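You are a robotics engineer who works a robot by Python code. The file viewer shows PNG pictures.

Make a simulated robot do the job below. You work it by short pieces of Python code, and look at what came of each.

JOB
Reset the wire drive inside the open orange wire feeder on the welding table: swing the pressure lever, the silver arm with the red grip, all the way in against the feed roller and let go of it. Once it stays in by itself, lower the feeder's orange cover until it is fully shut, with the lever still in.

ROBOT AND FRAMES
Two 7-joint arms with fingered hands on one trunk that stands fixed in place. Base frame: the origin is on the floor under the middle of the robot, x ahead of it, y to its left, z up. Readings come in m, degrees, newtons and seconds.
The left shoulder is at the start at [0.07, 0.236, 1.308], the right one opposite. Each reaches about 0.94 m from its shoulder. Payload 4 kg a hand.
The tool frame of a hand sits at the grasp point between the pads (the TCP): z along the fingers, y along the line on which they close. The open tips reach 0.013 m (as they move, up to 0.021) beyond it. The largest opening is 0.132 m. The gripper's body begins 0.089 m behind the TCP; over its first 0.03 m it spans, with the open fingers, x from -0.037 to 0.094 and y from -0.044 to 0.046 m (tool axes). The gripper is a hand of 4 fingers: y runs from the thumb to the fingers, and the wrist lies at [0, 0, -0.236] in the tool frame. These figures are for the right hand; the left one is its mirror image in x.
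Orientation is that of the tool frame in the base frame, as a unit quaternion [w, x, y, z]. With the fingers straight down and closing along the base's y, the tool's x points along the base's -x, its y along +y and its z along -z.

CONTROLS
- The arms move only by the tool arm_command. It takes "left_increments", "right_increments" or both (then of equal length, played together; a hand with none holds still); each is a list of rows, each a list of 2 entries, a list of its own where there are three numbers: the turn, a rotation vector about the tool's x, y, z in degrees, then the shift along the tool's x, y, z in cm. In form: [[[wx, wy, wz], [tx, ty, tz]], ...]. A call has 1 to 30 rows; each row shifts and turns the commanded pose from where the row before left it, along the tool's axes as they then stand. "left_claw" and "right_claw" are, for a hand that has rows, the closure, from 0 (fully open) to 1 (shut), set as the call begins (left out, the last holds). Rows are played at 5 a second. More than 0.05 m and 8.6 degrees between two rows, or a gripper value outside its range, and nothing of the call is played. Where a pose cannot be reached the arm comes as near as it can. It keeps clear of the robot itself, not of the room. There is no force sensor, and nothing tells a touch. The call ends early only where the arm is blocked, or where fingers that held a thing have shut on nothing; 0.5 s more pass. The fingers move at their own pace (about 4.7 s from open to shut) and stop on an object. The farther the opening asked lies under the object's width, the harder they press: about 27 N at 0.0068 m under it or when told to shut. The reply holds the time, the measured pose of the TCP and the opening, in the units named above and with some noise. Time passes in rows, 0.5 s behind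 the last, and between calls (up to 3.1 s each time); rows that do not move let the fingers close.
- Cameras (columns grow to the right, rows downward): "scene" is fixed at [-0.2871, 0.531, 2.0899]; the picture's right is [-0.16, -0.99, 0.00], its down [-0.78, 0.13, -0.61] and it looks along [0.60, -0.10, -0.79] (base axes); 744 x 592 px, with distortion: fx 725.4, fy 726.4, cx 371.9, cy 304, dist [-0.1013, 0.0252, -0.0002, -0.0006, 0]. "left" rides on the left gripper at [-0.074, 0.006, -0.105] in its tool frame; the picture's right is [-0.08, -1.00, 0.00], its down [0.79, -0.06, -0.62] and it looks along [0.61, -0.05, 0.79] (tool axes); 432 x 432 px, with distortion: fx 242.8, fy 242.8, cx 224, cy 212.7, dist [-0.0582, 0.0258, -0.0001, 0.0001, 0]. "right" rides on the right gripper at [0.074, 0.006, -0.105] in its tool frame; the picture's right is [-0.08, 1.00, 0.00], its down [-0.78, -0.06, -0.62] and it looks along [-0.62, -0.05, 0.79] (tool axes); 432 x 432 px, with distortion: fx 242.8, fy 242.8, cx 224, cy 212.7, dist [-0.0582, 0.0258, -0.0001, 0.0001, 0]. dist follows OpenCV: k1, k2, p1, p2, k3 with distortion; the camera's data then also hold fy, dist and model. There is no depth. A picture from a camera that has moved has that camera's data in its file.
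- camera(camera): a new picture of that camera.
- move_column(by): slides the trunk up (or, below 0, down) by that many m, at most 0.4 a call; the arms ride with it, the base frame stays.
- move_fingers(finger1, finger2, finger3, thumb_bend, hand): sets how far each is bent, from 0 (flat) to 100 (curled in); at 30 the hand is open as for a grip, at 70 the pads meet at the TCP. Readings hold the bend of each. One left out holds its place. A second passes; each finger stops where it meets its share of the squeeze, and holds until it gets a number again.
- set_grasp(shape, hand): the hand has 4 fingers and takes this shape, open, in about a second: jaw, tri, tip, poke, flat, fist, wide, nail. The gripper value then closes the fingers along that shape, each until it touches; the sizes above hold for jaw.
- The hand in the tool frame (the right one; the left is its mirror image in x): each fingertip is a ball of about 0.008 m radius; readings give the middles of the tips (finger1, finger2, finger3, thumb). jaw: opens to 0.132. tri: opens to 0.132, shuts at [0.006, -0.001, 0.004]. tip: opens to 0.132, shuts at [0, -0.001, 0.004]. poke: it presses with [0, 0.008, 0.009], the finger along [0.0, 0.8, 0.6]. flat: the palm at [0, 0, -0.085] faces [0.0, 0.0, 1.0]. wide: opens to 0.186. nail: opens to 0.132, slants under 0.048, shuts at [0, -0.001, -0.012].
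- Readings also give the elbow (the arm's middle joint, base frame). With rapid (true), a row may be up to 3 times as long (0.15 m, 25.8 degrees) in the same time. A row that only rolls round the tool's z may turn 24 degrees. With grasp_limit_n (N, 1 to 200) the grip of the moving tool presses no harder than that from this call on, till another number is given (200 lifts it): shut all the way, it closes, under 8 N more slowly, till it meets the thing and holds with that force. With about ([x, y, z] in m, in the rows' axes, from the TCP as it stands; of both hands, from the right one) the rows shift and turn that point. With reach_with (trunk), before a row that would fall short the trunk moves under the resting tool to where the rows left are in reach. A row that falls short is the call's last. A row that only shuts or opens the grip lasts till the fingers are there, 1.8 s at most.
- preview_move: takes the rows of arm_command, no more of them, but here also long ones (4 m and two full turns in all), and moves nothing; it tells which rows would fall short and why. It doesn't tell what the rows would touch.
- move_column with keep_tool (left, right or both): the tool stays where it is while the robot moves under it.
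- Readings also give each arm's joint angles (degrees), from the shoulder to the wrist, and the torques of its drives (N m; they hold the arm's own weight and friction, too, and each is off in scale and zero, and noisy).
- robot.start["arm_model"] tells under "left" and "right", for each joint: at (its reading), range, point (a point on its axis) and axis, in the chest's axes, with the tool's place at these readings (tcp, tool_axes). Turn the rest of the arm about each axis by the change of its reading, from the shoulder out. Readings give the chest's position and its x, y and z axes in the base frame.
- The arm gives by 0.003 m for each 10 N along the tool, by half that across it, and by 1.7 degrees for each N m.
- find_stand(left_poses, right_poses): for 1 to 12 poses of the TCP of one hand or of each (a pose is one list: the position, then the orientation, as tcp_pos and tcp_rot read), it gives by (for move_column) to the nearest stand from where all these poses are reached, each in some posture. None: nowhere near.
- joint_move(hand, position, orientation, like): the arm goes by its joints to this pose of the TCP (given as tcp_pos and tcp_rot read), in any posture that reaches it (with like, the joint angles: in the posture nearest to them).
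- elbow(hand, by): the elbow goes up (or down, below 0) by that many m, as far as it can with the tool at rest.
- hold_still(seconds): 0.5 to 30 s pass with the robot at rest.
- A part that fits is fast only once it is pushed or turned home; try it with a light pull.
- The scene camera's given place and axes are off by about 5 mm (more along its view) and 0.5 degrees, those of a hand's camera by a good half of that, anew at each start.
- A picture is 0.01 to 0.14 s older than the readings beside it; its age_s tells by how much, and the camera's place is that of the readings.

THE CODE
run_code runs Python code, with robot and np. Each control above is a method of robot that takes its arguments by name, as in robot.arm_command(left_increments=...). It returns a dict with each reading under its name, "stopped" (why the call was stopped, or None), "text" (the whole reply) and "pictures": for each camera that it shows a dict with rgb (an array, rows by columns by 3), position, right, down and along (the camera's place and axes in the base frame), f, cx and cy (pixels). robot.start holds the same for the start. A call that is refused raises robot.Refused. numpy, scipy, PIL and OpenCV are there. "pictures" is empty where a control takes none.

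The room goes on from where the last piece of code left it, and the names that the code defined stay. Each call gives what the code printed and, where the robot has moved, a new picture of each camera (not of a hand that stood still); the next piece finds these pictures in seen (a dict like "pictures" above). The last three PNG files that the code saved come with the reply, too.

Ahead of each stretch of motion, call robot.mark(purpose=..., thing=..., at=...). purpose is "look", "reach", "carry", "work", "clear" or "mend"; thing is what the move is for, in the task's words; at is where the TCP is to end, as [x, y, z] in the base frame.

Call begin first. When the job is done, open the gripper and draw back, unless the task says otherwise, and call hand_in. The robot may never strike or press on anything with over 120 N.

Request:
begin()

```text
The code runs in /workdir/runs/start0.
t: 0.0
left_tcp_pos: [0.3671, 0.4842, 1.2709]
left_tcp_rot: [-0.001, 0.0, 1.0, 0.0]
left_gripper_width: 0.1318
left_shape: jaw
left_bend: [30.0, 30.0, 30.0, 30.0]
left_fingertips: [[-0.0228, 0.0736, 0.0046], [-0.0001, 0.0743, 0.0049], [0.0226, 0.074, 0.0047], [0.0001, -0.0759, 0.0042]]
left_joint angles: [7.8, 136.9, 1.2, 108.6, -82.5, 47.1, -161.0]
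left_joint torques: [6.41, 12.86, 6.55, -5.89, 0.04, 0.08, -0.11]
left_elbow: [0.0664, 0.4718, 1.5636]
right_tcp_pos: [0.4109, 0.0322, 1.2924]
right_tcp_rot: [-0.001, 0.0, 1.0, -0.001]
right_gripper_width: 0.1319
right_shape: jaw
right_bend: [30.0, 30.0, 30.0, 30.0]
right_fingertips: [[0.0227, 0.0744, 0.0049], [0.0006, 0.074, 0.005], [-0.0226, 0.0747, 0.005], [0.0001, -0.0745, 0.0034]]
right_joint angles: [140.9, 6.6, -97.8, 95.4, -83.7, 50.1, 88.1]
right_joint torques: [13.92, 4.78, 4.31, -6.08, 0.07, 0.08, -0.06]
right_elbow: [0.2949, -0.2426, 1.578]
trunk travel left (down, up): [-0.787, 0.153]
chest position: [0.0034, 0.002, 1.3076]
chest axes: [[1.0, 0.0004, -0.0024], [-0.0004, 1.0, -0.0017], [0.0024, 0.0017, 1.0]]
at 0 s; pictures: scene, right, left
```

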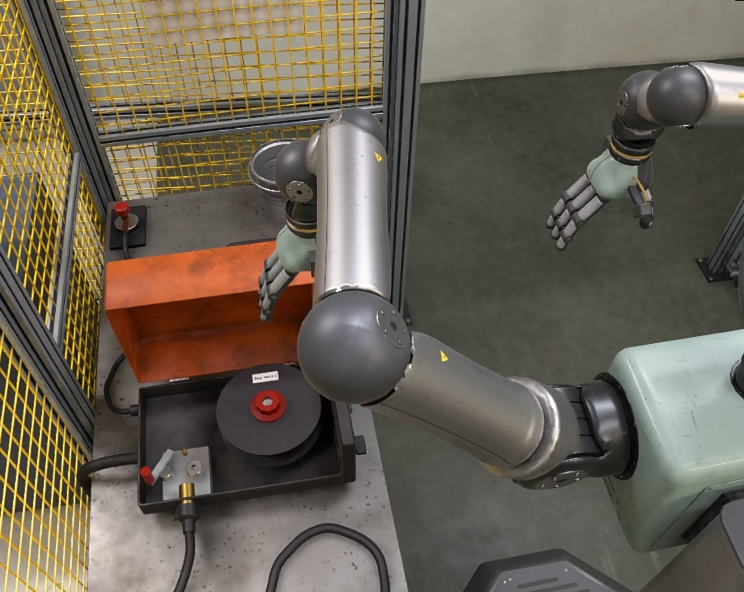

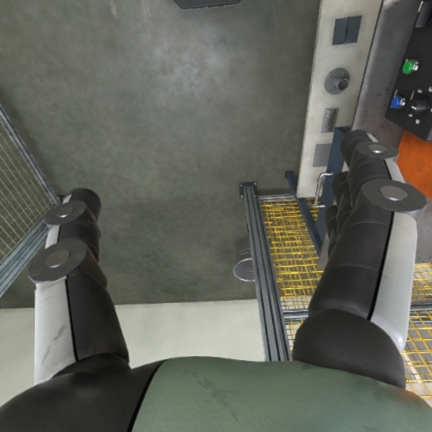

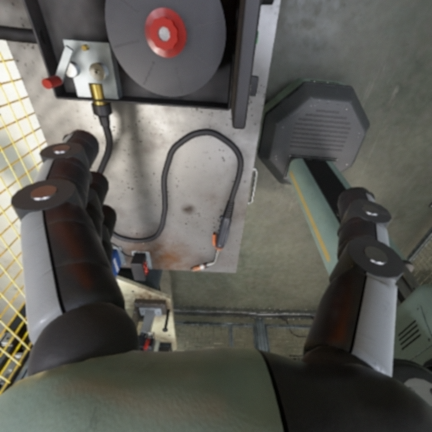

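```python
from PIL import Image
import cv2, json
S=robot.start
print(S.keys())
for k,p in S['pictures'].items():
    print(k,{a:(b if a!='rgb' else b.shape) for a,b in p.items()})
print(S['arm_model'])
def crop(p,box,s,name):
    im=Image.fromarray(p['rgb']).crop(box); im=im.resize((int(im.width*s),int(im.height*s)),Image.BICUBIC); im.save(name)
P0=S['pictures']
crop(P0['scene'],(80,220,400,540),3,'a.png')
crop(P0['scene'],(125,425,235,535),8,'b.png')
crop(P0['left'],(20,10,140,130),8,'c.png')
```

```text
dict_keys(['stopped', 'text', 't', 'left_tcp_pos', 'left_tcp_rot', 'left_gripper_width', 'left_shape', 'left_bend', 'left_fingertips', 'left_joint angles', 'left_joint torques', 'left_elbow', 'right_tcp_pos', 'right_tcp_rot', 'right_gripper_width', 'right_shape', 'right_bend', 'right_fingertips', 'right_joint angles', 'right_joint torques', 'right_elbow', 'trunk travel left (down, up)', 'chest position', 'chest axes', 'pictures', 'arm_model'])
scene {'position': array([-0.2871,  0.531 ,  2.0899]), 'right': array([-0.163 , -0.9866,  0.    ]), 'down': array([-0.7842,  0.1296, -0.6068]), 'along': array([ 0.5987, -0.0989, -0.7949]), 'f': 725.4, 'cx': 371.9, 'cy': 304.0, 'fy': 726.4, 'dist': array([-0.1013,  0.0252, -0.0002, -0.0006,  0.    ]), 'model': 'radial', 'age_s': 0.106, 'rgb': (592, 744, 3)}
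right {'position': array([0.3343, 0.0389, 1.3987]), 'right': array([ 0.0755,  0.9972, -0.0011]), 'down': array([ 0.786 , -0.0588,  0.6154]), 'along': array([ 0.6136, -0.0473, -0.7881]), 'f': 242.8, 'cx': 224.0, 'cy': 212.7, 'fy': 242.8, 'dist': array([-0.0582,  0.0258, -0.0001,  0.0001,  0.    ]), 'model': 'radial', 'age_s': 0.04, 'rgb': (432, 432, 3)}
left {'position': array([0.442 , 0.4915, 1.3758]), 'right': array([ 0.0772, -0.997 ,  0.002 ]), 'down': array([-0.7849, -0.0595,  0.6167]), 'along': array([-0.6148, -0.0492, -0.7871]), 'f': 242.8, 'cx': 224.0, 'cy': 212.7, 'fy': 242.8, 'dist': array([-0.0582,  0.0258, -0.0001,  0.0001,  0.    ]), 'model': 'radial', 'age_s': 0.04, 'rgb': (432, 432, 3)}
{'left': {'at': [7.8, 136.85, 1.19, 108.55, -82.47, 47.06, -160.98], 'range': [[-66.0, 170.0], [-23.0, 147.0], [-147.0, 147.0], [2.0, 144.0], [-84.0, 84.0], [-115.0, 115.0], [-172.0, 172.0]], 'point': [[0.0669, 0.16, 0.0007], [0.0669, 0.2332, 0.0008], [0.0564, 0.3044, 0.0763], [0.0629, 0.4699, 0.257], [0.3412, 0.4251, 0.256], [0.3601, 0.4795, 0.2027], [0.3604, 0.4797, 0.1477]], 'axis': [[0.0, -1.0, -0.0017], [0.9904, -0.0002, 0.138], [0.1007, -0.6826, -0.7238], [0.115, 0.7306, -0.6731], [-0.2189, -0.6423, -0.7346], [-0.9455, 0.3255, -0.0028], [-0.0039, -0.0025, 1.0]], 'slides': [False, False, False, False, False, False, False], 'tcp': [0.3611, 0.4801, -0.0336], 'tool_axes': [[-1.0, -0.0004, -0.0039], [-0.0005, 1.0, 0.0025], [0.0039, 0.0025, -1.0]]}, 'right': {'at': [140.9, 6.59, -97.81, 95.39, -83.66, 50.07, 88.08], 'range': [[-66.0, 170.0], [-23.0, 147.0], [-147.0, 147.0], [2.0, 144.0], [-84.0, 84.0], [-115.0, 115.0], [-172.0, 172.0]], 'point': [[0.0669, -0.1645, 0.0002], [0.0669, -0.2378, 0.0], [0.132, -0.2499, 0.0805], [0.2894, -0.2472, 0.2684], [0.3424, 0.0296, 0.2735], [0.4028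, 0.0278, 0.2234], [0.403, 0.0279, 0.1684]], 'axis': [[0.0, -1.0, -0.0017], [0.7775, 0.0011, -0.6288], [0.6247, -0.1161, 0.7722], [-0.7605, 0.1339, 0.6354], [0.6386, -0.0231, 0.7692], [0.033, 0.9995, 0.0026], [0.0039, 0.0025, -1.0]], 'slides': [False, False, False, False, False, False, False], 'tcp': [0.4037, 0.0284, -0.013], 'tool_axes': [[-1.0, -0.0004, -0.0039], [-0.0004, 1.0, 0.0025], [0.0039, 0.0025, -1.0]]}}
at 0 s; pictures: a.png, b.png, c.png
```

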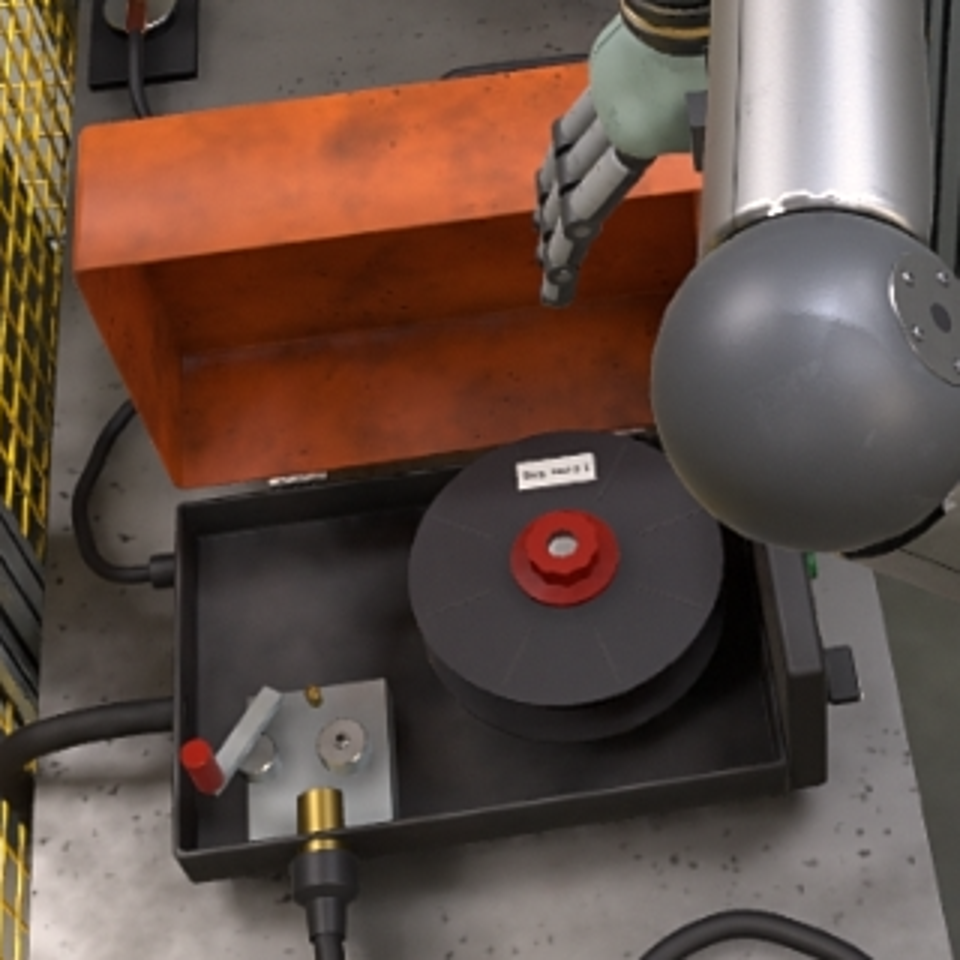

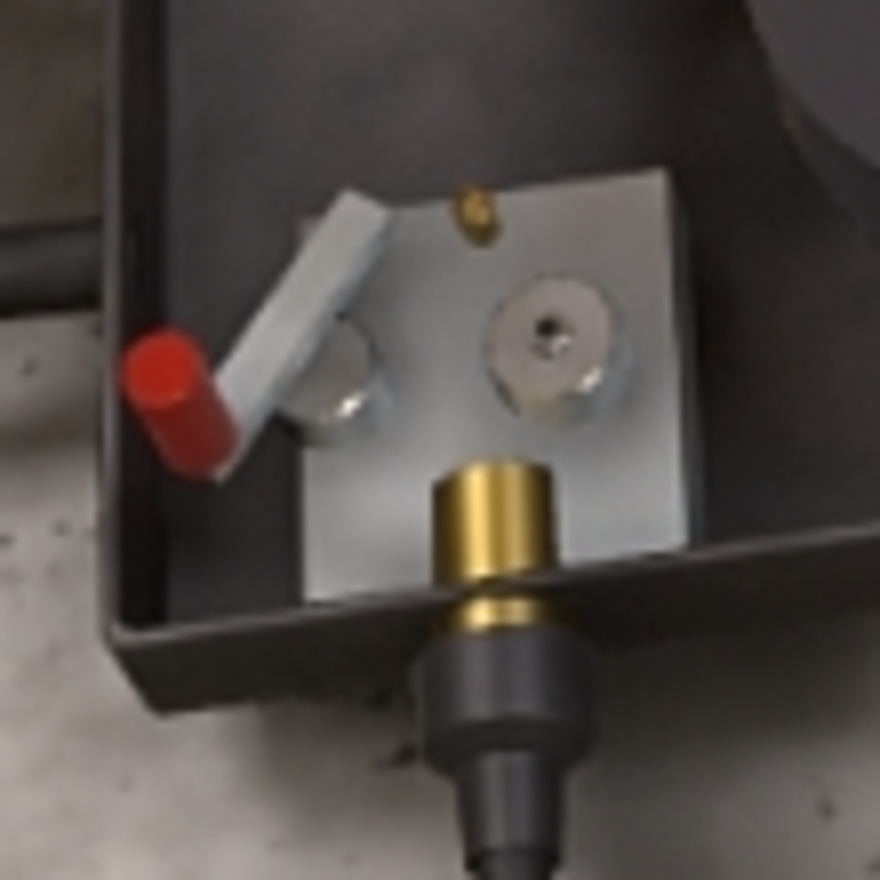

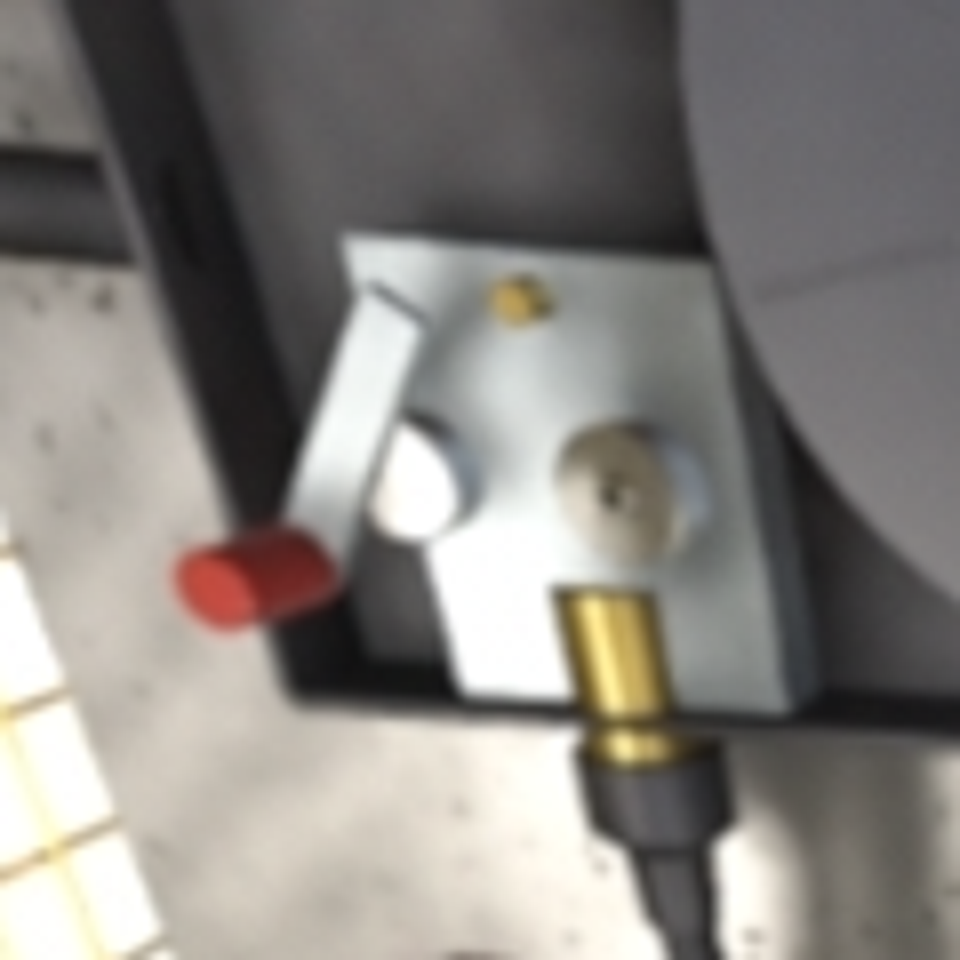

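```python
def Kd(p): return np.array([[p['f'],0,p['cx']],[0,p['fy'],p['cy']],[0,0,1.]]), np.array(p['dist'],float)
def Rm(p): return np.stack([p['right'],p['down'],p['along']],1)
def ray(p,uv):
    K,d=Kd(p); n=cv2.undistortPointsIter(np.array([[uv]],float),K,d,None,None,(3,100,1e-10))[0,0]
    v=Rm(p)@np.array([n[0],n[1],1]); return np.array(p['position']),v/np.linalg.norm(v)
def proj(p,X):
    K,d=Kd(p); X=np.atleast_2d(np.array(X,float)); c=(X-p['position'])@np.linalg.inv(Rm(p)).T
    return cv2.projectPoints(c,np.zeros(3),np.zeros(3),K,d)[0][:,0]
def tri(obs):
    A=np.zeros((3,3));b=np.zeros(3);rs=[ray(p,uv) for p,uv in obs]
    for o,v in rs:
        M=np.eye(3)-np.outer(v,v);A+=M;b+=M@o
    X=np.linalg.solve(A,b)
    return X,[np.linalg.norm(np.cross(X-o,v)) for o,v in rs]
def onz(p,uv,z):
    o,v=ray(p,uv); return o+v*(z-o[2])/v[2]
np.set_printoptions(precision=4,suppress=True)
sb=lambda u,v:(125+u/8-.5,425+v/8-.5)
lc=lambda u,v:(20+u/8-.5,10+v/8-.5)
sa=lambda u,v:(80+u/3-.5,220+v/3-.5)
pairs={'grip top':(sb(163,367),lc(217,587)),
'grip base':(sb(203,445),lc(303,565)),
'lever end L':(sb(348,189),lc(368,288)),
'lever end R':(sb(391,211),lc(422,325)),
'feed roller':(sb(550,335),lc(612,491)),
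'brass guide':(sb(476,212),lc(517,300)),
'plate far R':(sb(667,170),lc(712,262)),
'plate far L':(sb(299,218),lc(343,235)),
'box corner near L':(sb(115,640),lc(290,695)),
'spool knob':(sa(563,543),(164,33)),
'box corner near R':(sa(787,762),(229,107)),
'brass end':(sb(492,462),lc(603,590)),
}
G={}
for k,(a,b) in pairs.items():
    X,e=tri([(P0['scene'],a),(P0['left'],b)]);G[k]=X;print(k,X,np.array(e))
crop(P0['left'],(0,0,300,150),4,'a.png')
crop(P0['right'],(300,0,432,240),4,'b.png')
```

```text
grip top [0.3315 0.8491 0.8415] [0.0089 0.0089]
grip base [0.33   0.8497 0.8016] [0.0088 0.0088]
lever end L [0.3944 0.8152 0.7973] [0.0095 0.0095]
lever end R [0.3873 0.8045 0.7965] [0.0097 0.0097]
feed roller [0.3514 0.7671 0.7917] [0.0097 0.0097]
brass guide [0.3928 0.7869 0.78  ] [0.0098 0.0098]
plate far R [0.4035 0.7401 0.768 ] [0.0108 0.0108]
plate far L [0.4033 0.8338 0.7685] [0.0098 0.0098]
box corner near L [0.2916 0.875  0.7842] [0.0083 0.0083]
spool knob [0.4293 0.6041 0.8714] [0.0126 0.0126]
box corner near R [0.2951 0.4804 0.796 ] [0.0128 0.0128]
brass end [0.3248 0.7823 0.7804] [0.0114 0.0114]
at 0 s; pictures: a.png, b.png
```

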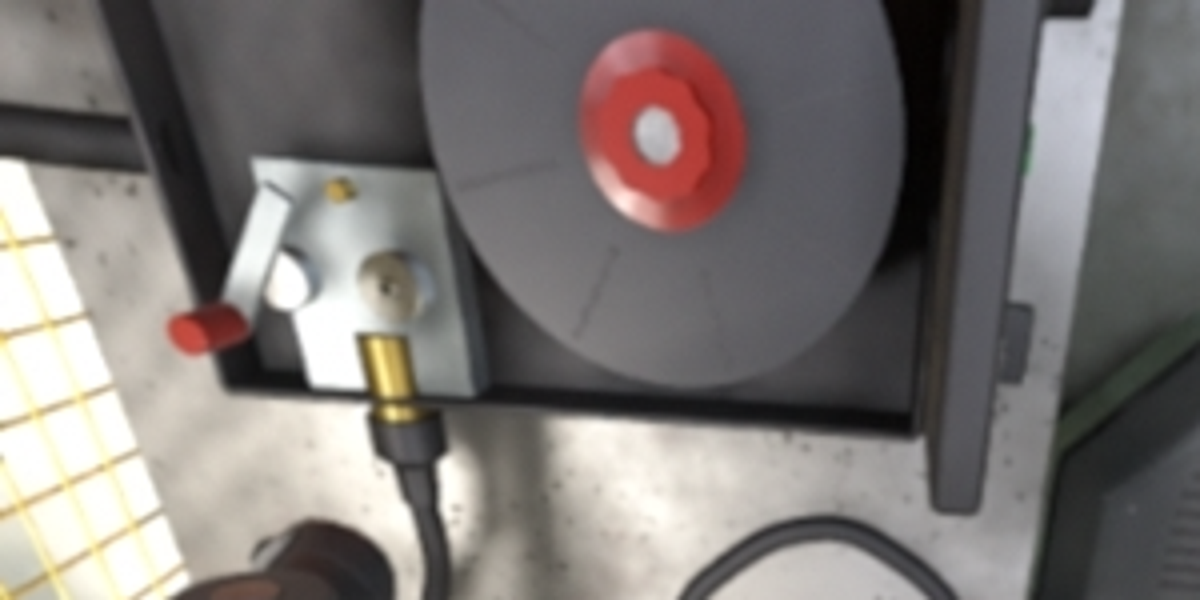

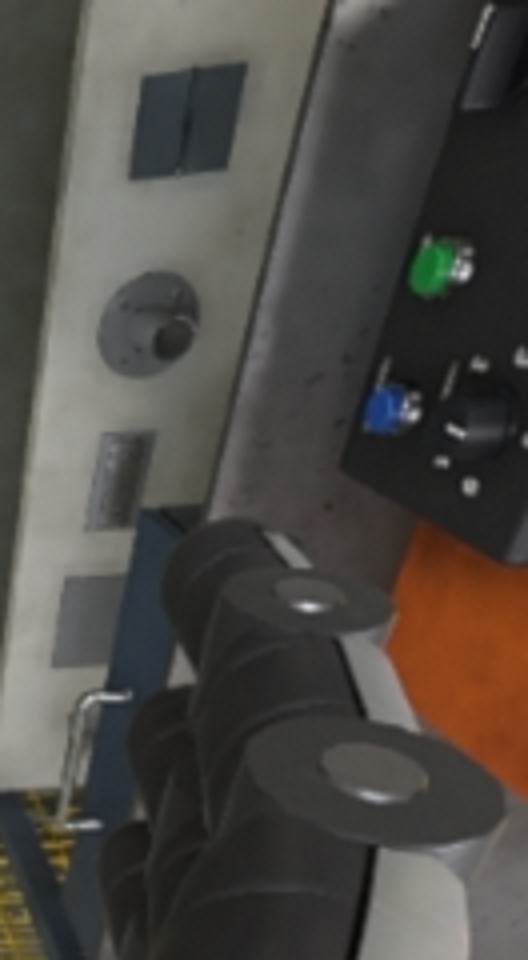

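```python
sc=P0['scene']
for k,uv in {'nearL':sb(115,640),'nearR':sa(787,762),'farL':sa(178,503),'hingeL':sa(298,480),'hingeR':sa(630,432),'cover hinge L':sa(180,487)}.items():
    print(k,onz(sc,uv,0.79),onz(sc,uv,0.78))
def ony(p,uv,y):
    o,v=ray(p,uv); return o+v*(y-o[1])/v[1]
for y in (0.875,0.885,0.895):
  for k,uv in {'lip L':sa(76,272),'top L':sa(80,128),'inner corner':sa(183,357),'cover hinge L':sa(180,487),'box bottom':sb(160,712)}.items():
    print(y,k,ony(sc,uv,y))
crop(P0['scene'],(0,130,250,450),3,'a.png')
crop(P0['scene'],(0,330,250,592),4,'b.png')
```

```text
nearL [0.294  0.8811 0.79  ] [0.2985 0.8838 0.78  ]
nearR [0.2974 0.493  0.79  ] [0.3019 0.4927 0.78  ]
farL [0.5555 0.8866 0.79  ] [0.562  0.8893 0.78  ]
hingeL [0.5612 0.8025 0.79  ] [0.5677 0.8046 0.78  ]
hingeR [0.5637 0.5679 0.79  ] [0.5703 0.5682 0.78  ]
cover hinge L [0.5685 0.8855 0.79  ] [0.5751 0.8882 0.78  ]
0.875 lip L [0.5439 0.875  1.0713]
0.875 top L [0.6465 0.875  1.0841]
0.875 inner corner [0.6502 0.875  0.8311]
0.875 cover hinge L [0.5432 0.875  0.8285]
0.875 box bottom [0.2823 0.875  0.7718]
0.885 lip L [0.568  0.885  1.0417]
0.885 top L [0.6736 0.885  1.0548]
0.885 inner corner [0.6774 0.885  0.7945]
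0.885 cover hinge L [0.5673 0.885  0.7918]
0.885 box bottom [0.2989 0.885  0.7335]
0.895 lip L [0.5922 0.895  1.012 ]
0.895 top L [0.7008 0.895  1.0256]
0.895 inner corner [0.7047 0.895  0.7579]
0.895 cover hinge L [0.5914 0.895  0.7552]
0.895 box bottom [0.3154 0.895  0.6952]
at 0 s; pictures: a.png, b.png
```

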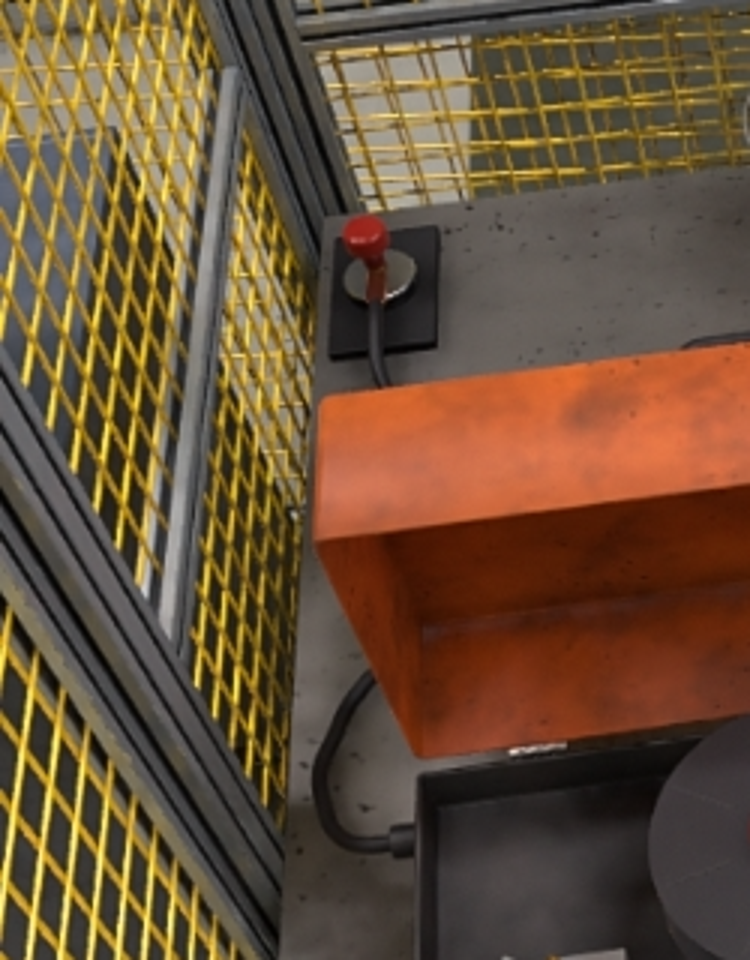

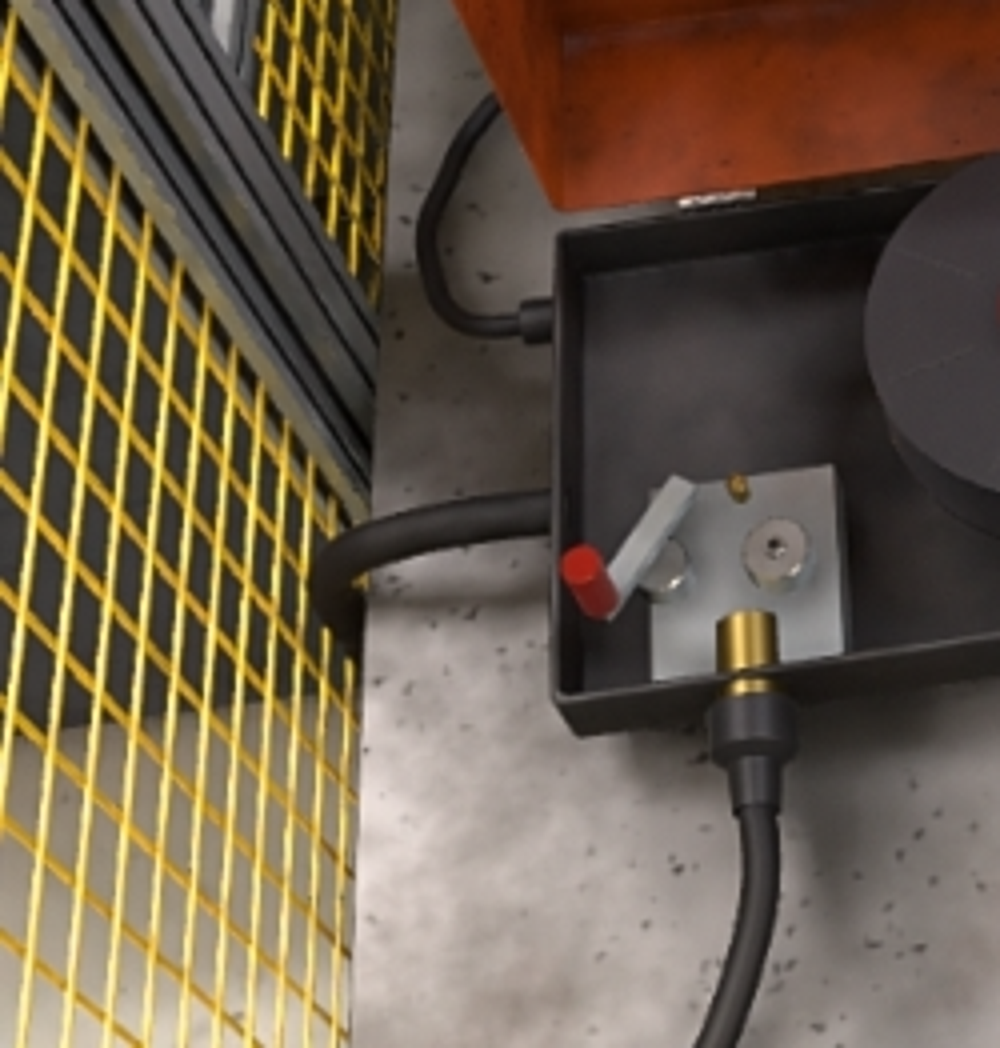

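```python
from scipy.spatial.transform import Rotation as Ro, Slerp
from scipy.optimize import least_squares
AM=S['arm_model']['left']
q0=np.array(AM['at']);PT=np.array(AM['point']);AX=np.array(AM['axis']);AX/=np.linalg.norm(AX,axis=1)[:,None];RG=np.array(AM['range'])
CH=np.array(S['chest position']);CA=np.array(S['chest axes']).T
def fk(q,dz=0):
    R=np.eye(3);t=np.zeros(3);pts=[]
    for i in range(7):
        pts.append(R@PT[i]+t)
        Ri=Ro.from_rotvec(AX[i]*np.radians(q[i]-q0[i])).as_matrix()
        t=t+R@(PT[i]-Ri@PT[i]);R=R@Ri
    c=CH+[0,0,dz]
    return CA@(R@np.array(AM['tcp'])+t)+c, CA@R@np.array(AM['tool_axes']).T, np.array(pts)@CA.T+c
print(fk(q0))
for e in (2,10,20,30,40,60):
    q=q0.copy();q[3]=e;p=fk(q)[2];print(e,np.linalg.norm(p[5]-p[1]))
def onx(p,uv,x):
    o,v=ray(p,uv); return o+v*(x-o[0])/v[0]
for x in (0.68,0.70,0.72,0.75): print('handle?',onx(sc,(229,244),x),onx(sc,(275,239.5),x))
print('table',onz(sc,(229,244),.735))
for uv in [(90,520),(88,590),(107,203),(408,590),(372,410)]: print(uv,onz(sc,uv,0.735))
crop(sc,(200,200,320,280),8,'a.png')
```

```text
(array([0.3642, 0.4822, 1.2723]), array([[-1.    , -0.0009,  0.0015],
       [-0.0008,  1.    ,  0.0008],
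       [-0.0015,  0.0008, -1.    ]]), array([[0.0702, 0.162 , 1.3079],
       [0.0702, 0.2352, 1.3078],
       [0.0599, 0.3066, 1.3832],
       [0.0667, 0.4724, 1.5637],
       [0.345 , 0.4277, 1.5621],
       [0.3638, 0.482 , 1.5086],
       [0.364 , 0.4821, 1.4536]]))
2 0.6435496585441107
10 0.6455932747161282
20 0.6438234931357758
30 0.6372641667473561
40 0.6259686689092998
60 0.5895769746774779
handle? [0.68   0.6498 1.0553] [0.68   0.5613 1.0519]
handle? [0.7    0.6523 1.0339] [0.7    0.562  1.0305]
handle? [0.72   0.6548 1.0125] [0.72   0.5626 1.009 ]
handle? [0.75   0.6584 0.9804] [0.75   0.5635 0.9768]
table [0.9794 0.6866 0.735 ]
(90, 520) [0.3003 0.9916 0.735 ]
(88, 590) [0.1632 0.9886 0.735 ]
(107, 203) [1.1833 1.0055 0.735 ]
(408, 590) [0.0741 0.4043 0.735 ]
(372, 410) [0.455  0.4082 0.735 ]
at 0 s; pictures: a.png
```

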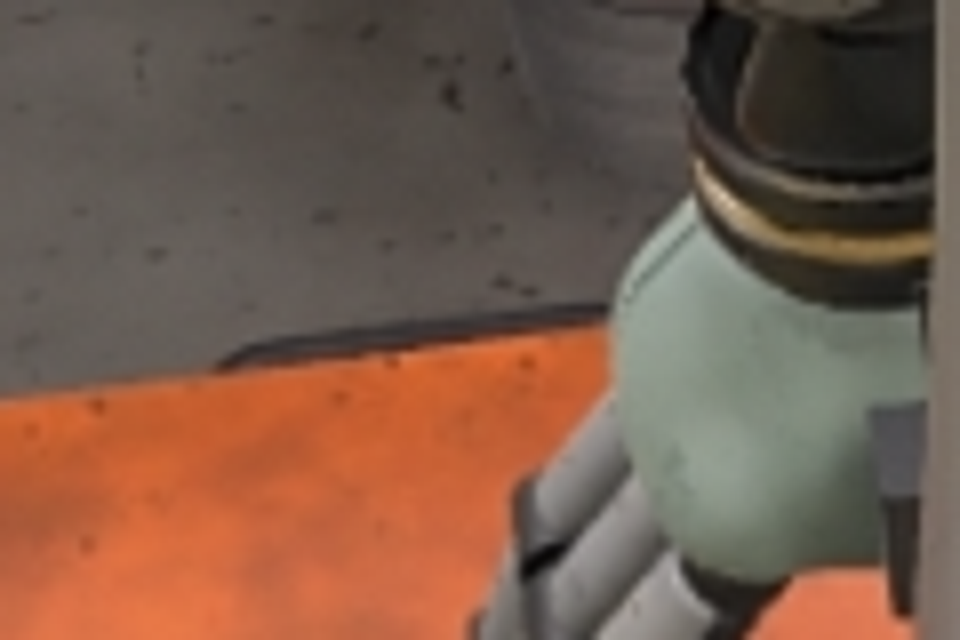

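```python
def frame(z,y):
    z=np.array(z,float);z/=np.linalg.norm(z);y=np.array(y,float);y-=z*(y@z);y/=np.linalg.norm(y)
    return np.stack([np.cross(y,z),y,z],1)
def ik(p,R,qi,dz=0,w=0.002,m=3):
    def f(q):
        a,B,_=fk(q,dz)
        return np.r_[(a-p)*100,Ro.from_matrix(B@R.T).as_rotvec()*30,(q-qi)*w]
    r=least_squares(f,np.clip(qi,RG[:,0]+m+.1,RG[:,1]-m-.1),bounds=(RG[:,0]+m,RG[:,1]-m))
    return r.x,np.linalg.norm(r.fun[:6])
def quat(R):
    q=Ro.from_matrix(R).as_quat();return [q[3],q[0],q[1],q[2]]
def rot(q): return Ro.from_quat([q[1],q[2],q[3],q[0]]).as_matrix()
def rows_for(p,R,poses):
    rows=[]
    for p2,R2 in poses:
        rows.append([np.degrees(Ro.from_matrix(R.T@R2).as_rotvec()).tolist(),(R.T@(np.array(p2)-p)*100).tolist()])
        p,R=np.array(p2),R2
    return rows
np.set_printoptions(precision=3,suppress=True,linewidth=160)
pc=np.array(S['left_tcp_pos']);Rc=rot(S['left_tcp_rot'])
for dz in (0,-0.1,-0.15):
  for z in [(0.15,0.3,-0.94),(0.25,0.35,-0.9),(0.25,0.45,-0.86),(0.4,0.35,-0.85)]:
    R=frame(z,(0,1,0));q,e=ik(np.array([0.33,0.85,0.825]),R,q0,dz);print(dz,z,q.round(0),round(e,2),fk(q,dz)[2][3])
for z in [(0.25,0.35,-0.9),(0.25,0.45,-0.86),(0.4,0.35,-0.85)]:
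    print(robot.preview_move(left_increments=rows_for(pc,Rc,[([0.33,0.85,0.95],frame(z,(0,1,0))),([0.33,0.85,0.825],frame(z,(0,1,0)))]))['text'])
```

```text
0 (0.15, 0.3, -0.94) [ -63.  107.  -11.   63.  -11.   14. -169.] 0.92 [0.167 0.57  1.323]
0 (0.25, 0.35, -0.9) [ -61.  103.  -12.   65.   -6.    8. -169.] 0.0 [0.149 0.575 1.317]
0 (0.25, 0.45, -0.86) [ -58.  103.  -14.   70.   -7.   -2. -169.] 0.0 [0.147 0.575 1.32 ]
0 (0.4, 0.35, -0.85) [ -51.   98.  -22.   66.    6.    5. -169.] 0.0 [0.119 0.581 1.31 ]
-0.1 (0.15, 0.3, -0.94) [ -33.  114.  -37.   71.  -14.   19. -169.] 0.0 [0.158 0.561 1.297]
-0.1 (0.25, 0.35, -0.9) [ -22.  112.  -46.   76.   -9.   11. -169.] 0.0 [0.131 0.566 1.301]
-0.1 (0.25, 0.45, -0.86) [ -19.  112.  -47.   81.  -12.    0. -169.] 0.0 [0.127 0.566 1.304]
-0.1 (0.4, 0.35, -0.85) [  -9.  110.  -60.   78.    1.    8. -169.] 0.0 [0.099 0.572 1.295]
-0.15 (0.15, 0.3, -0.94) [ -24.  119.  -44.   74.  -16.   22. -169.] 0.0 [0.151 0.551 1.283]
-0.15 (0.25, 0.35, -0.9) [ -14.  117.  -51.   80.  -12.   14. -169.] 0.0 [0.122 0.555 1.287]
-0.15 (0.25, 0.45, -0.86) [ -11.  117.  -52.   85.  -14.    3. -169.] 0.0 [0.116 0.555 1.29 ]
-0.15 (0.4, 0.35, -0.85) [  -2.  115.  -63.   82.   -1.   10. -169.] 0.0 [0.088 0.561 1.281]
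every row is in reach
left fingertips at the last pose, as now bent (base frame): [[0.346, 0.92, 0.852], [0.324, 0.92, 0.846], [0.301, 0.92, 0.84], [0.338, 0.779, 0.796]]
every row is in reach
left fingertips at the last pose, as now bent (base frame): [[0.343, 0.917, 0.86], [0.321, 0.917, 0.853], [0.299, 0.917, 0.847], [0.34, 0.783, 0.79]]
every row is in reach
left fingertips at the last pose, as now bent (base frame): [[0.341, 0.92, 0.855], [0.32, 0.92, 0.845], [0.3, 0.92, 0.835], [0.342, 0.779, 0.798]]
at 0 s; pictures: scene
```

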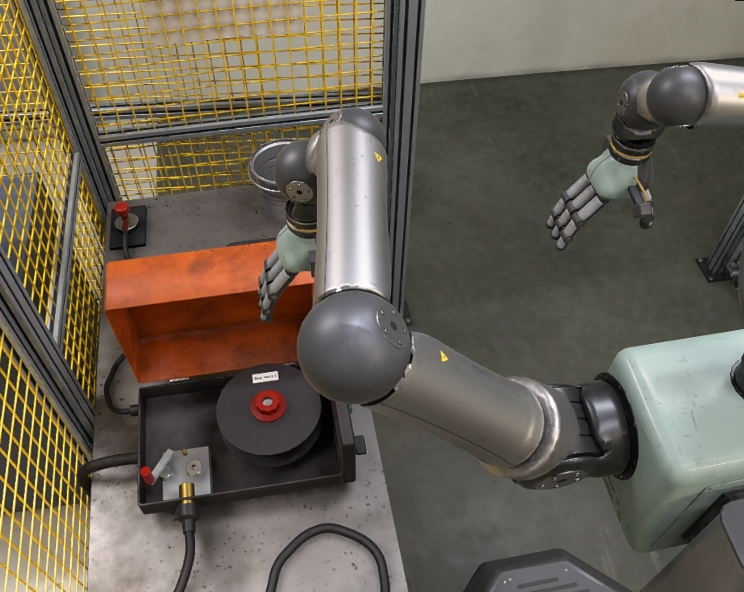

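```python
H=np.array([0.562,0,0.79])
def cov(p,a):  # rotate a point with the cover by a degrees toward shut
    return H+Ro.from_rotvec([0,-np.radians(a),0]).apply(np.array(p)-H)
RY=lambda a:Ro.from_rotvec([0,-np.radians(a),0]).as_matrix()
h0=np.array([0.71,0.59,1.02])
print(cov(h0,90))
qs=np.array([0,110,-30,70,-30,20,-80.])
for dz in (0,-0.12):
 for lean in (20,35,50):
  for b0,b1 in [(0,60),(10,70),(0,90)]:
    R0=frame((0,np.sin(np.radians(lean)),-np.cos(np.radians(lean))),(-1,0,0))
    q=qs.copy();out=[]
    for a in (0,30,60,90):
        q,e=ik(cov(h0,a),RY(b0+(b1-b0)*a/90)@R0,q,dz);out.append((q.round(0),round(e,2)))
    print(dz,lean,b0,b1,[o[1] for o in out],out[0][0],out[-1][0])
```

```text
[0.332 0.59  0.938]
0 20 0 60 [np.float64(6.94), np.float64(0.0), np.float64(0.0), np.float64(0.0)] [-63. 144.  22.  59. -53.  22. -67.] [ -54.   17.   48.  124.  -21.  -17. -143.]
0 20 10 70 [np.float64(3.72), np.float64(0.0), np.float64(0.0), np.float64(0.02)] [-63. 144.  20.  61. -46.  20. -60.] [  23.   94. -116.  115.   81.  -23. -113.]
0 20 0 90 [np.float64(6.94), np.float64(0.0), np.float64(0.0), np.float64(0.0)] [-63. 144.  22.  59. -53.  22. -67.] [ -56.   67.  -22.  101.   81.   -2. -114.]
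0 35 0 60 [np.float64(7.98), np.float64(0.0), np.float64(0.0), np.float64(4.09)] [-63. 144.  27.  66. -60.   5. -65.] [ -63.  114.   -5.  133.  -81. -101.   34.]
0 35 10 70 [np.float64(5.31), np.float64(0.0), np.float64(0.0), np.float64(0.25)] [-63. 144.  25.  68. -55.   2. -58.] [ -63.   74.  -16.  120.   81.  -33. -135.]
0 35 0 90 [np.float64(7.98), np.float64(0.0), np.float64(0.01), np.float64(0.0)] [-63. 144.  27.  66. -60.   5. -65.] [ -50.   57.  -20.  108.   81.  -11. -129.]
0 50 0 60 [np.float64(10.06), np.float64(0.0), np.float64(0.0), np.float64(0.8)] [-63. 144.  28.  73. -65. -10. -62.] [-63. 114.  -7. 129. -31. -97. -13.]
0 50 10 70 [np.float64(8.13), np.float64(0.0), np.float64(0.0), np.float64(2.85)] [-63. 144.  27.  74. -62. -13. -54.] [ -63.  113.   -7.  129.  -37. -102.   -1.]
0 50 0 90 [np.float64(10.06), np.float64(0.0), np.float64(0.0), np.float64(6.63)] [-63. 144.  28.  73. -65. -10. -62.] [ -63.  108.   -5.  128.  -45. -112.   19.]
-0.12 20 0 60 [np.float64(6.05), np.float64(0.0), np.float64(0.0), np.float64(0.0)] [-63. 144.  43.  45. -77.  15. -86.] [  46.  130. -109.  137.   33.  -21. -105.]
-0.12 20 10 70 [np.float64(2.52), np.float64(0.0), np.float64(0.0), np.float64(0.0)] [-63. 144.  41.  45. -71.  16. -82.] [ -33.    6.   74.  134.  -55.  -17. -135.]
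-0.12 20 0 90 [np.float64(6.05), np.float64(0.0), np.float64(0.0), np.float64(0.0)] [-63. 144.  43.  45. -77.  15. -86.] [ -35.   -3.   66.  126.  -36.    5. -145.]
-0.12 35 0 60 [np.float64(6.02), np.float64(0.0), np.float64(0.0), np.float64(0.45)] [-63. 144.  45.  53. -79.  -1. -81.] [  -8.  116.  -81.  141.   81.  -47. -121.]
-0.12 35 10 70 [np.float64(2.99), np.float64(0.0), np.float64(0.0), np.float64(0.01)] [-63. 144.  44.  54. -74.  -2. -74.] [  44.  109. -123.  139.   81.  -37. -133.]
-0.12 35 0 90 [np.float64(6.02), np.float64(0.0), np.float64(0.01), np.float64(3.73)] [-63. 144.  45.  53. -79.  -1. -81.] [  68.  111. -144.  132.   81.  -23. -123.]
-0.12 50 0 60 [np.float64(7.07), np.float64(0.0), np.float64(0.0), np.float64(0.96)] [-63. 144.  44.  62. -81. -15. -74.] [  67.  101. -100.  141.  -81.  -93.   -9.]
-0.12 50 10 70 [np.float64(4.81), np.float64(0.0), np.float64(0.0), np.float64(0.09)] [-63. 144.  43.  63. -78. -17. -66.] [  14.  102.  -59.  141.  -67. -102.    1.]
-0.12 50 0 90 [np.float64(7.07), np.float64(0.0), np.float64(0.0), np.float64(1.66)] [-63. 144.  44.  62. -81. -15. -74.] [ -59.  137.  -29.  136.   -0. -112.    6.]
at 0 s; pictures: none, as the robot has not moved
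```

```python
from scipy.interpolate import CubicSpline
cmd={'p':pc.copy(),'R':Rc.copy()}
def ease(n):
    t=np.arange(1,n+1)/n; return 0.5*(t*t*(3-2*t))+0.5*(0.5-0.5*np.cos(np.pi*t))
def path(way,n):
    ps=np.array([cmd['p']]+[w[0] for w in way],float);Rs=Ro.from_matrix([cmd['R']]+[w[1] for w in way])
    d=np.r_[0,np.cumsum(np.linalg.norm(np.diff(ps,axis=0),axis=1)+1e-6)];d/=d[-1]
    s=np.clip(ease(n),0,1);cs=CubicSpline(d,ps,bc_type='natural');sl=Slerp(d,Rs)
    return [(cs(u),sl(u).as_matrix()) for u in s]
def play(poses,claw=None,**kw):
    global last
    a=dict(left_increments=rows_for(cmd['p'],cmd['R'],poses),**kw)
    if claw is not None:a['left_claw']=claw
    last=robot.arm_command(**a)
    cmd['p'],cmd['R']=np.array(poses[-1][0]),poses[-1][1]
    rep(last);return last
def rep(r):
    print('stopped',r['stopped'],'t',r['t'])
    for k in ('left_tcp_pos','left_tcp_rot','left_gripper_width','left_bend','left_fingertips','left_joint angles','left_joint torques','left_elbow','chest position'): print(k,r[k])
    print('err mm',(np.array(r['left_tcp_pos'])-cmd['p'])*1000,'deg',np.degrees(Ro.from_matrix(rot(r['left_tcp_rot'])@cmd['R'].T).as_rotvec()))
    print('tips base',(np.array(r['left_fingertips'])@rot(r['left_tcp_rot']).T+r['left_tcp_pos']).round(4).tolist())
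def prev(poses): print(robot.preview_move(left_increments=rows_for(cmd['p'],cmd['R'],poses))['text'])
RL=frame((0.25,0.33,-0.91),(-0.08,1,0.33))
pre=np.array([0.315,0.835,0.915])
ps=path([(np.array([0.335,0.70,1.10]),Slerp([0,1],Ro.from_matrix([Rc,RL]))(0.65).as_matrix()),(pre,RL)],18)
t=robot.preview_move(left_increments=rows_for(cmd['p'],cmd['R'],ps+[([0.33,0.85,0.82],RL)]))['text'];print(t)
if 'every row is in reach' in t:
    robot.mark(purpose='reach',thing='pressure lever (red grip)',at=[0.33,0.85,0.825])
    play(ps,claw=0.58)
```

```text
every row is in reach
left fingertips at the last pose, as now bent (base frame): [[0.347, 0.92, 0.846], [0.325, 0.921, 0.84], [0.303, 0.921, 0.834], [0.337, 0.779, 0.793]]
stopped None t 4.8
left_tcp_pos [0.3141, 0.8328, 0.9157]
left_tcp_rot [0.131, -0.017, 0.977, 0.165]
left_gripper_width 0.0554
left_bend [53.0, 53.0, 53.0, 53.0]
left_fingertips [[-0.0238, 0.0367, 0.0054], [0.0002, 0.036, 0.0048], [0.0234, 0.0355, 0.0047], [0.0002, -0.0375, 0.0024]]
left_joint angles [-14.5, 112.2, -52.7, 81.1, -9.2, 9.1, -171.2]
left_joint torques [5.32, 23.02, 3.37, -5.98, 0.51, -0.24, -0.08]
left_elbow [0.1155, 0.5657, 1.4073]
chest position [0.0031, 0.0045, 1.3073]
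err mm [-0.9 -2.2  0.7] deg [-0.161  0.002 -0.093]
tips base [[0.3356, 0.869, 0.9287], [0.3124, 0.8684, 0.9227], [0.29, 0.8681, 0.9166], [0.3174, 0.7982, 0.9015]]
at 5 s; pictures: scene, left
```

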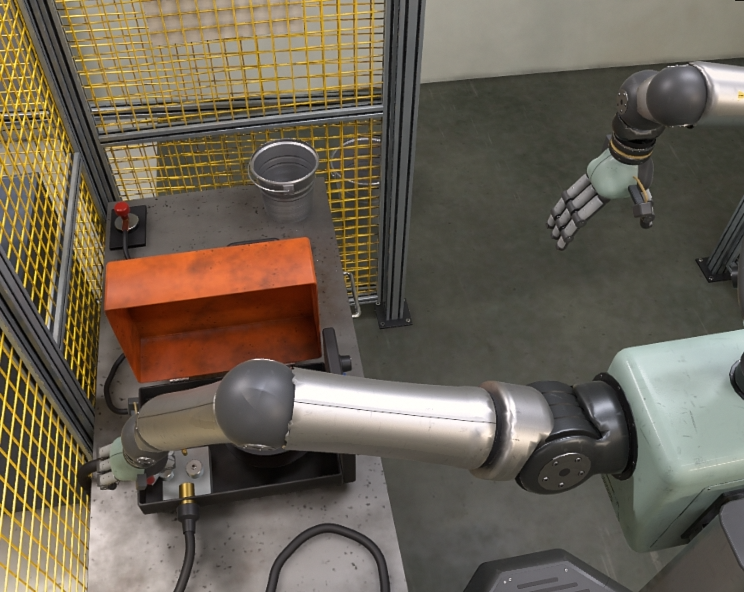

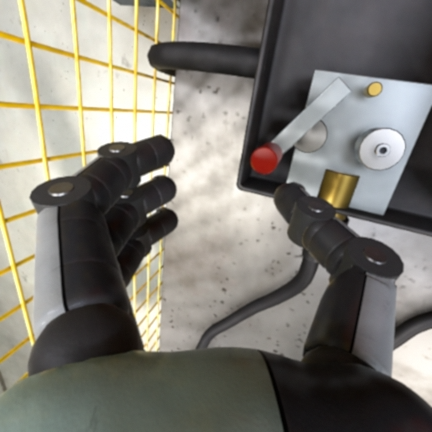

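```python
P1=dict(seen)
crop(P1['left'],(232,50,432,250),5,'a.png')
crop(P1['scene'],(200,200,380,400),5,'b.png')
print(P1['left']['position'])
```

```text
[0.359 0.805 1.034]
at 5 s; pictures: a.png, b.png
```

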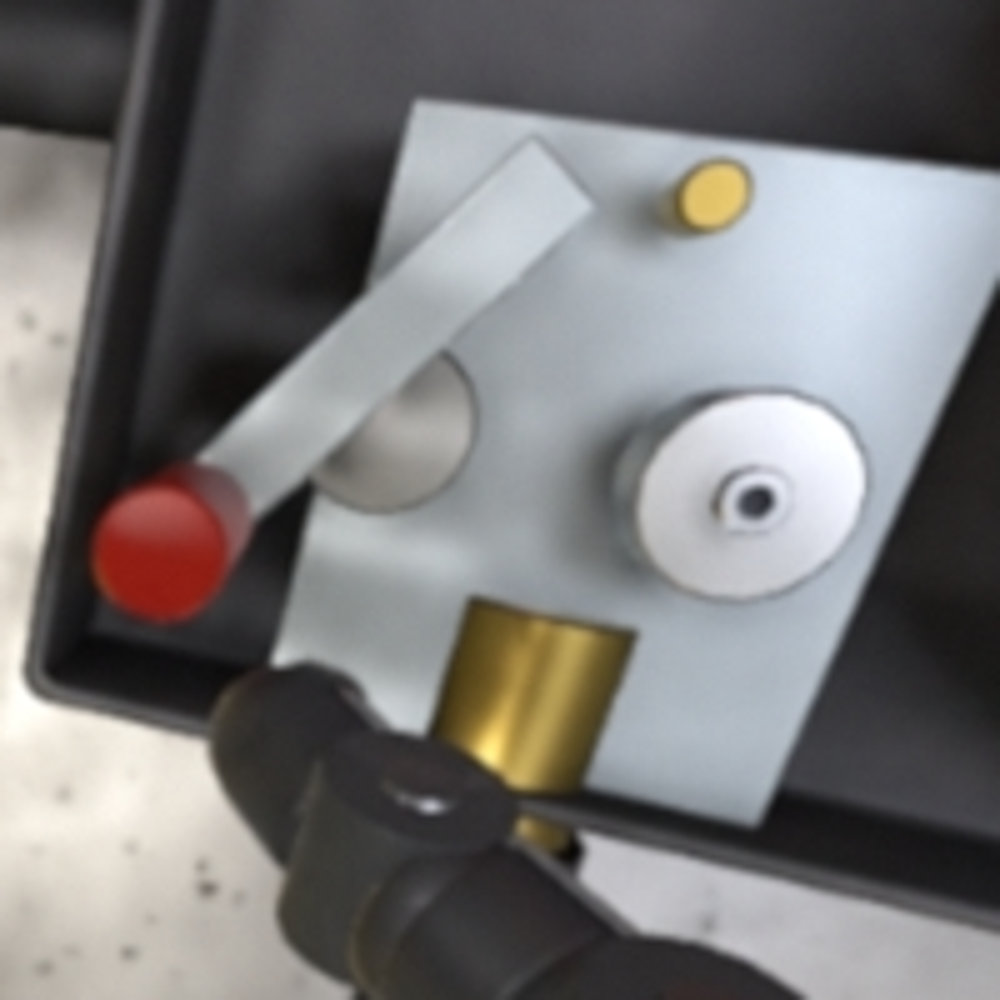

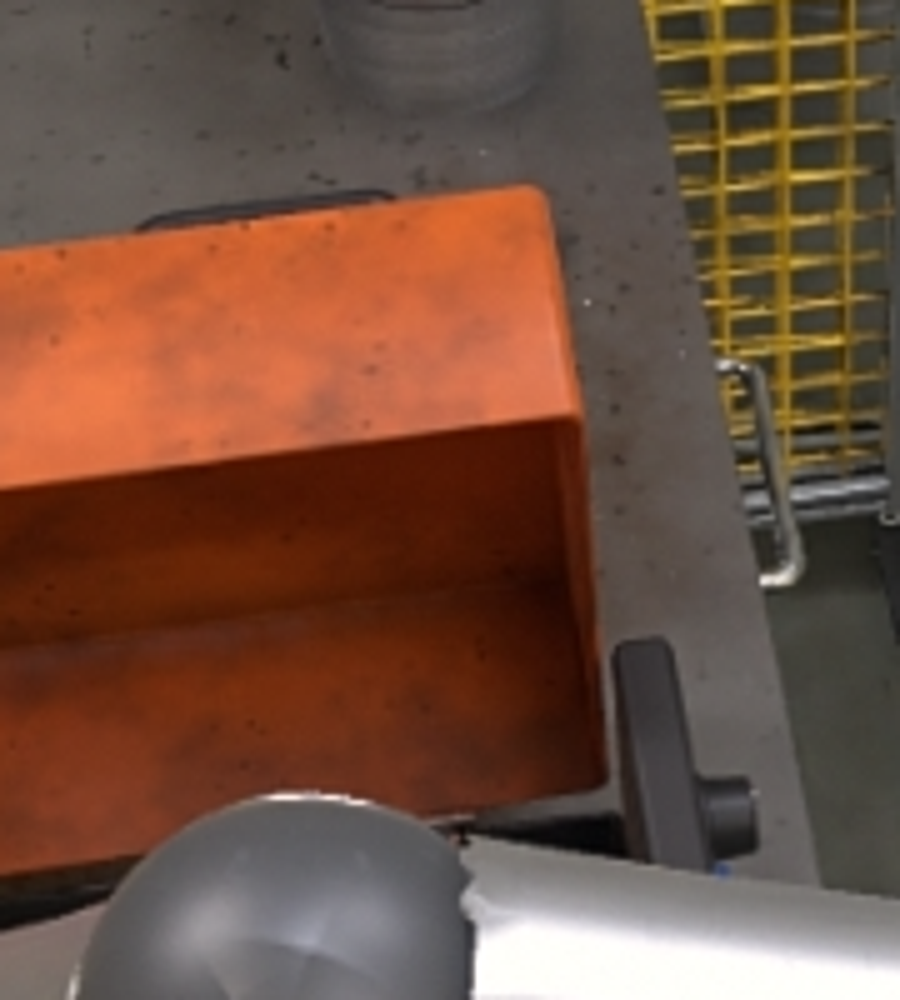

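```python
np.set_printoptions(precision=4,suppress=True,linewidth=160)
l1=lambda u,v:(232+u/5-.5,50+v/5-.5)
o1={'grip top':l1(160,552),'grip base':l1(195,515),'lever end L':l1(533,135),'lever end R':l1(598,203),'feed roller':l1(750,497),'brass guide':l1(715,196),'plate far L':l1(415,98),'box corner near L':l1(33,688)}
for k in o1:
    print(k,tri([(P0['left'],pairs[k][1]),(P1['left'],o1[k])]),tri([(P0['scene'],pairs[k][0]),(P1['left'],o1[k])]))
OBS={k:[('s',P0['scene'],v[0]),('l',P0['left'],v[1])]+([('l',P1['left'],o1[k])] if k in o1 else []) for k,v in pairs.items() if k not in('brass end',)}
def corr(p,c):
    R=Rm(p);q=dict(p);R2=R@Ro.from_rotvec(c[:3]).as_matrix()
    q['right'],q['down'],q['along']=R2.T;q['position']=np.array(p['position'])+R@c[3:];return q
def bundle(OBS):
    ks=list(OBS);X0=np.array([tri([(p,uv) for _,p,uv in OBS[k]])[0] for k in ks])
    def f(x):
        c={'s':x[:6],'l':x[6:12]};X=x[12:].reshape(-1,3);r=[x[:3]/np.radians(.5),x[3:6]/[.005,.005,.01],x[6:9]/np.radians(.3),x[9:12]/.003]
        for k,Xi in zip(ks,X):
            for n,p,uv in OBS[k]: r.append((proj(corr(p,c[n]),Xi)[0]-uv)/0.6)
        return np.concatenate(r)
    r=least_squares(f,np.r_[np.zeros(12),X0.ravel()],loss='soft_l1',x_scale=0.01)
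    return r.x[:6],r.x[6:12],dict(zip(ks,r.x[12:].reshape(-1,3))),r
cs_,cl_,G,r=bundle(OBS)
print(np.degrees(cs_[:3]),cs_[3:],np.degrees(cl_[:3]),cl_[3:],np.abs(r.fun).max())
for k in G:print(k,G[k])
L1=corr(P1['left'],cl_)
zr=G['feed roller'][2]
def circ(pts):
    pts=np.array(pts)[:,:2];A=np.c_[2*pts,np.ones(len(pts))];s=np.linalg.lstsq(A,(pts**2).sum(1),rcond=None)[0];return s[:2],np.sqrt(s[2]+s[:2]@s[:2])
print('feed',circ([onz(L1,l1(*u),zr) for u in [(636,510),(770,390),(868,480),(735,602)]]))
print('press',circ([onz(L1,l1(*u),zr) for u in [(445,350),(477,415),(385,514),(315,478)]]))
print('grip',circ([onz(L1,l1(*u),G['grip top'][2]) for u in [(92,555),(160,481),(230,548),(158,623)]]))
tips=np.array(last['left_fingertips'])@rot(last['left_tcp_rot']).T+last['left_tcp_pos']
print(proj(L1,tips),proj(P1['left'],tips))
```

```text
grip top (array([0.3319, 0.8246, 0.8645]), [np.float64(0.0014755920702448145), np.float64(0.001475592070244769)]) (array([0.3273, 0.8376, 0.8651]), [np.float64(0.01334954417690253), np.float64(0.013349544176902844)])
grip base (array([0.3318, 0.8245, 0.8277]), [np.float64(0.00044131433850072994), np.float64(0.00044131433850075607)]) (array([0.3272, 0.8383, 0.824 ]), [np.float64(0.013884561829493037), np.float64(0.01388456182949299)])
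lever end L (array([0.3931, 0.7892, 0.8266]), [np.float64(0.00034240412763733005), np.float64(0.000342404127637316)]) (array([0.3798, 0.8014, 0.8538]), [np.float64(0.013191426512483829), np.float64(0.013191426512483824)])
lever end R (array([0.3861, 0.7782, 0.8272]), [np.float64(0.0007774026189534886), np.float64(0.0007774026189534257)]) (array([0.373 , 0.7916, 0.8537]), [np.float64(0.013334310451673161), np.float64(0.013334310451673076)])
feed roller (array([0.3516, 0.7435, 0.8213]), [np.float64(0.0016345077980006795), np.float64(0.0016345077980008114)]) (array([0.3425, 0.7583, 0.839 ]), [np.float64(0.012728699180671425), np.float64(0.012728699180671184)])
brass guide (array([0.3913, 0.7607, 0.8129]), [np.float64(0.0009755984226498283), np.float64(0.000975598422649853)]) (array([0.3767, 0.7754, 0.8418]), [np.float64(0.012874158854780703), np.float64(0.012874158854780722)])
plate far L (array([0.401 , 0.8069, 0.7987]), [np.float64(0.0006431580864230486), np.float64(0.0006431580864231834)]) (array([0.388 , 0.818 , 0.8249]), [np.float64(0.013910120573105506), np.float64(0.013910120573105504)])
box corner near L (array([0.2939, 0.8486, 0.8129]), [np.float64(0.0024654933061093107), np.float64(0.0024654933061092794)]) (array([0.287 , 0.8637, 0.8054]), [np.float64(0.012930752297256284), np.float64(0.012930752297256355)])
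[0.298  0.9168 0.1972] [ 0.0019 -0.0009  0.0056] [-0.129  -0.0768 -0.3729] [0.     0.0012 0.0004] 1.833604712975546
grip top [0.3302 0.8237 0.8725]
grip base [0.3301 0.8243 0.8324]
lever end L [0.3905 0.79   0.832 ]
lever end R [0.3834 0.7792 0.8323]
feed roller [0.3491 0.7447 0.8249]
brass guide [0.3885 0.7621 0.8173]
plate far R [0.3988 0.7182 0.8037]
plate far L [0.3977 0.8072 0.806 ]
box corner near L [0.2914 0.8482 0.8183]
spool knob [0.4248 0.589  0.8977]
box corner near R [0.2957 0.4697 0.809 ]
feed (array([0.3487, 0.7447]), np.float64(0.015416071911327087))
press (array([0.3489, 0.7985]), np.float64(0.013408194274649666))
grip (array([0.33  , 0.8237]), np.float64(0.00921709083269705))
[[157.226  146.0144]
 [161.9628 188.3646]
 [165.6697 221.0286]
 [295.6849 200.1973]] [[156.7609 149.6719]
 [161.7199 191.5944]
 [165.5994 223.9402]
 [295.1348 202.5061]]
at 5 s; pictures: none, as the robot has not moved
```

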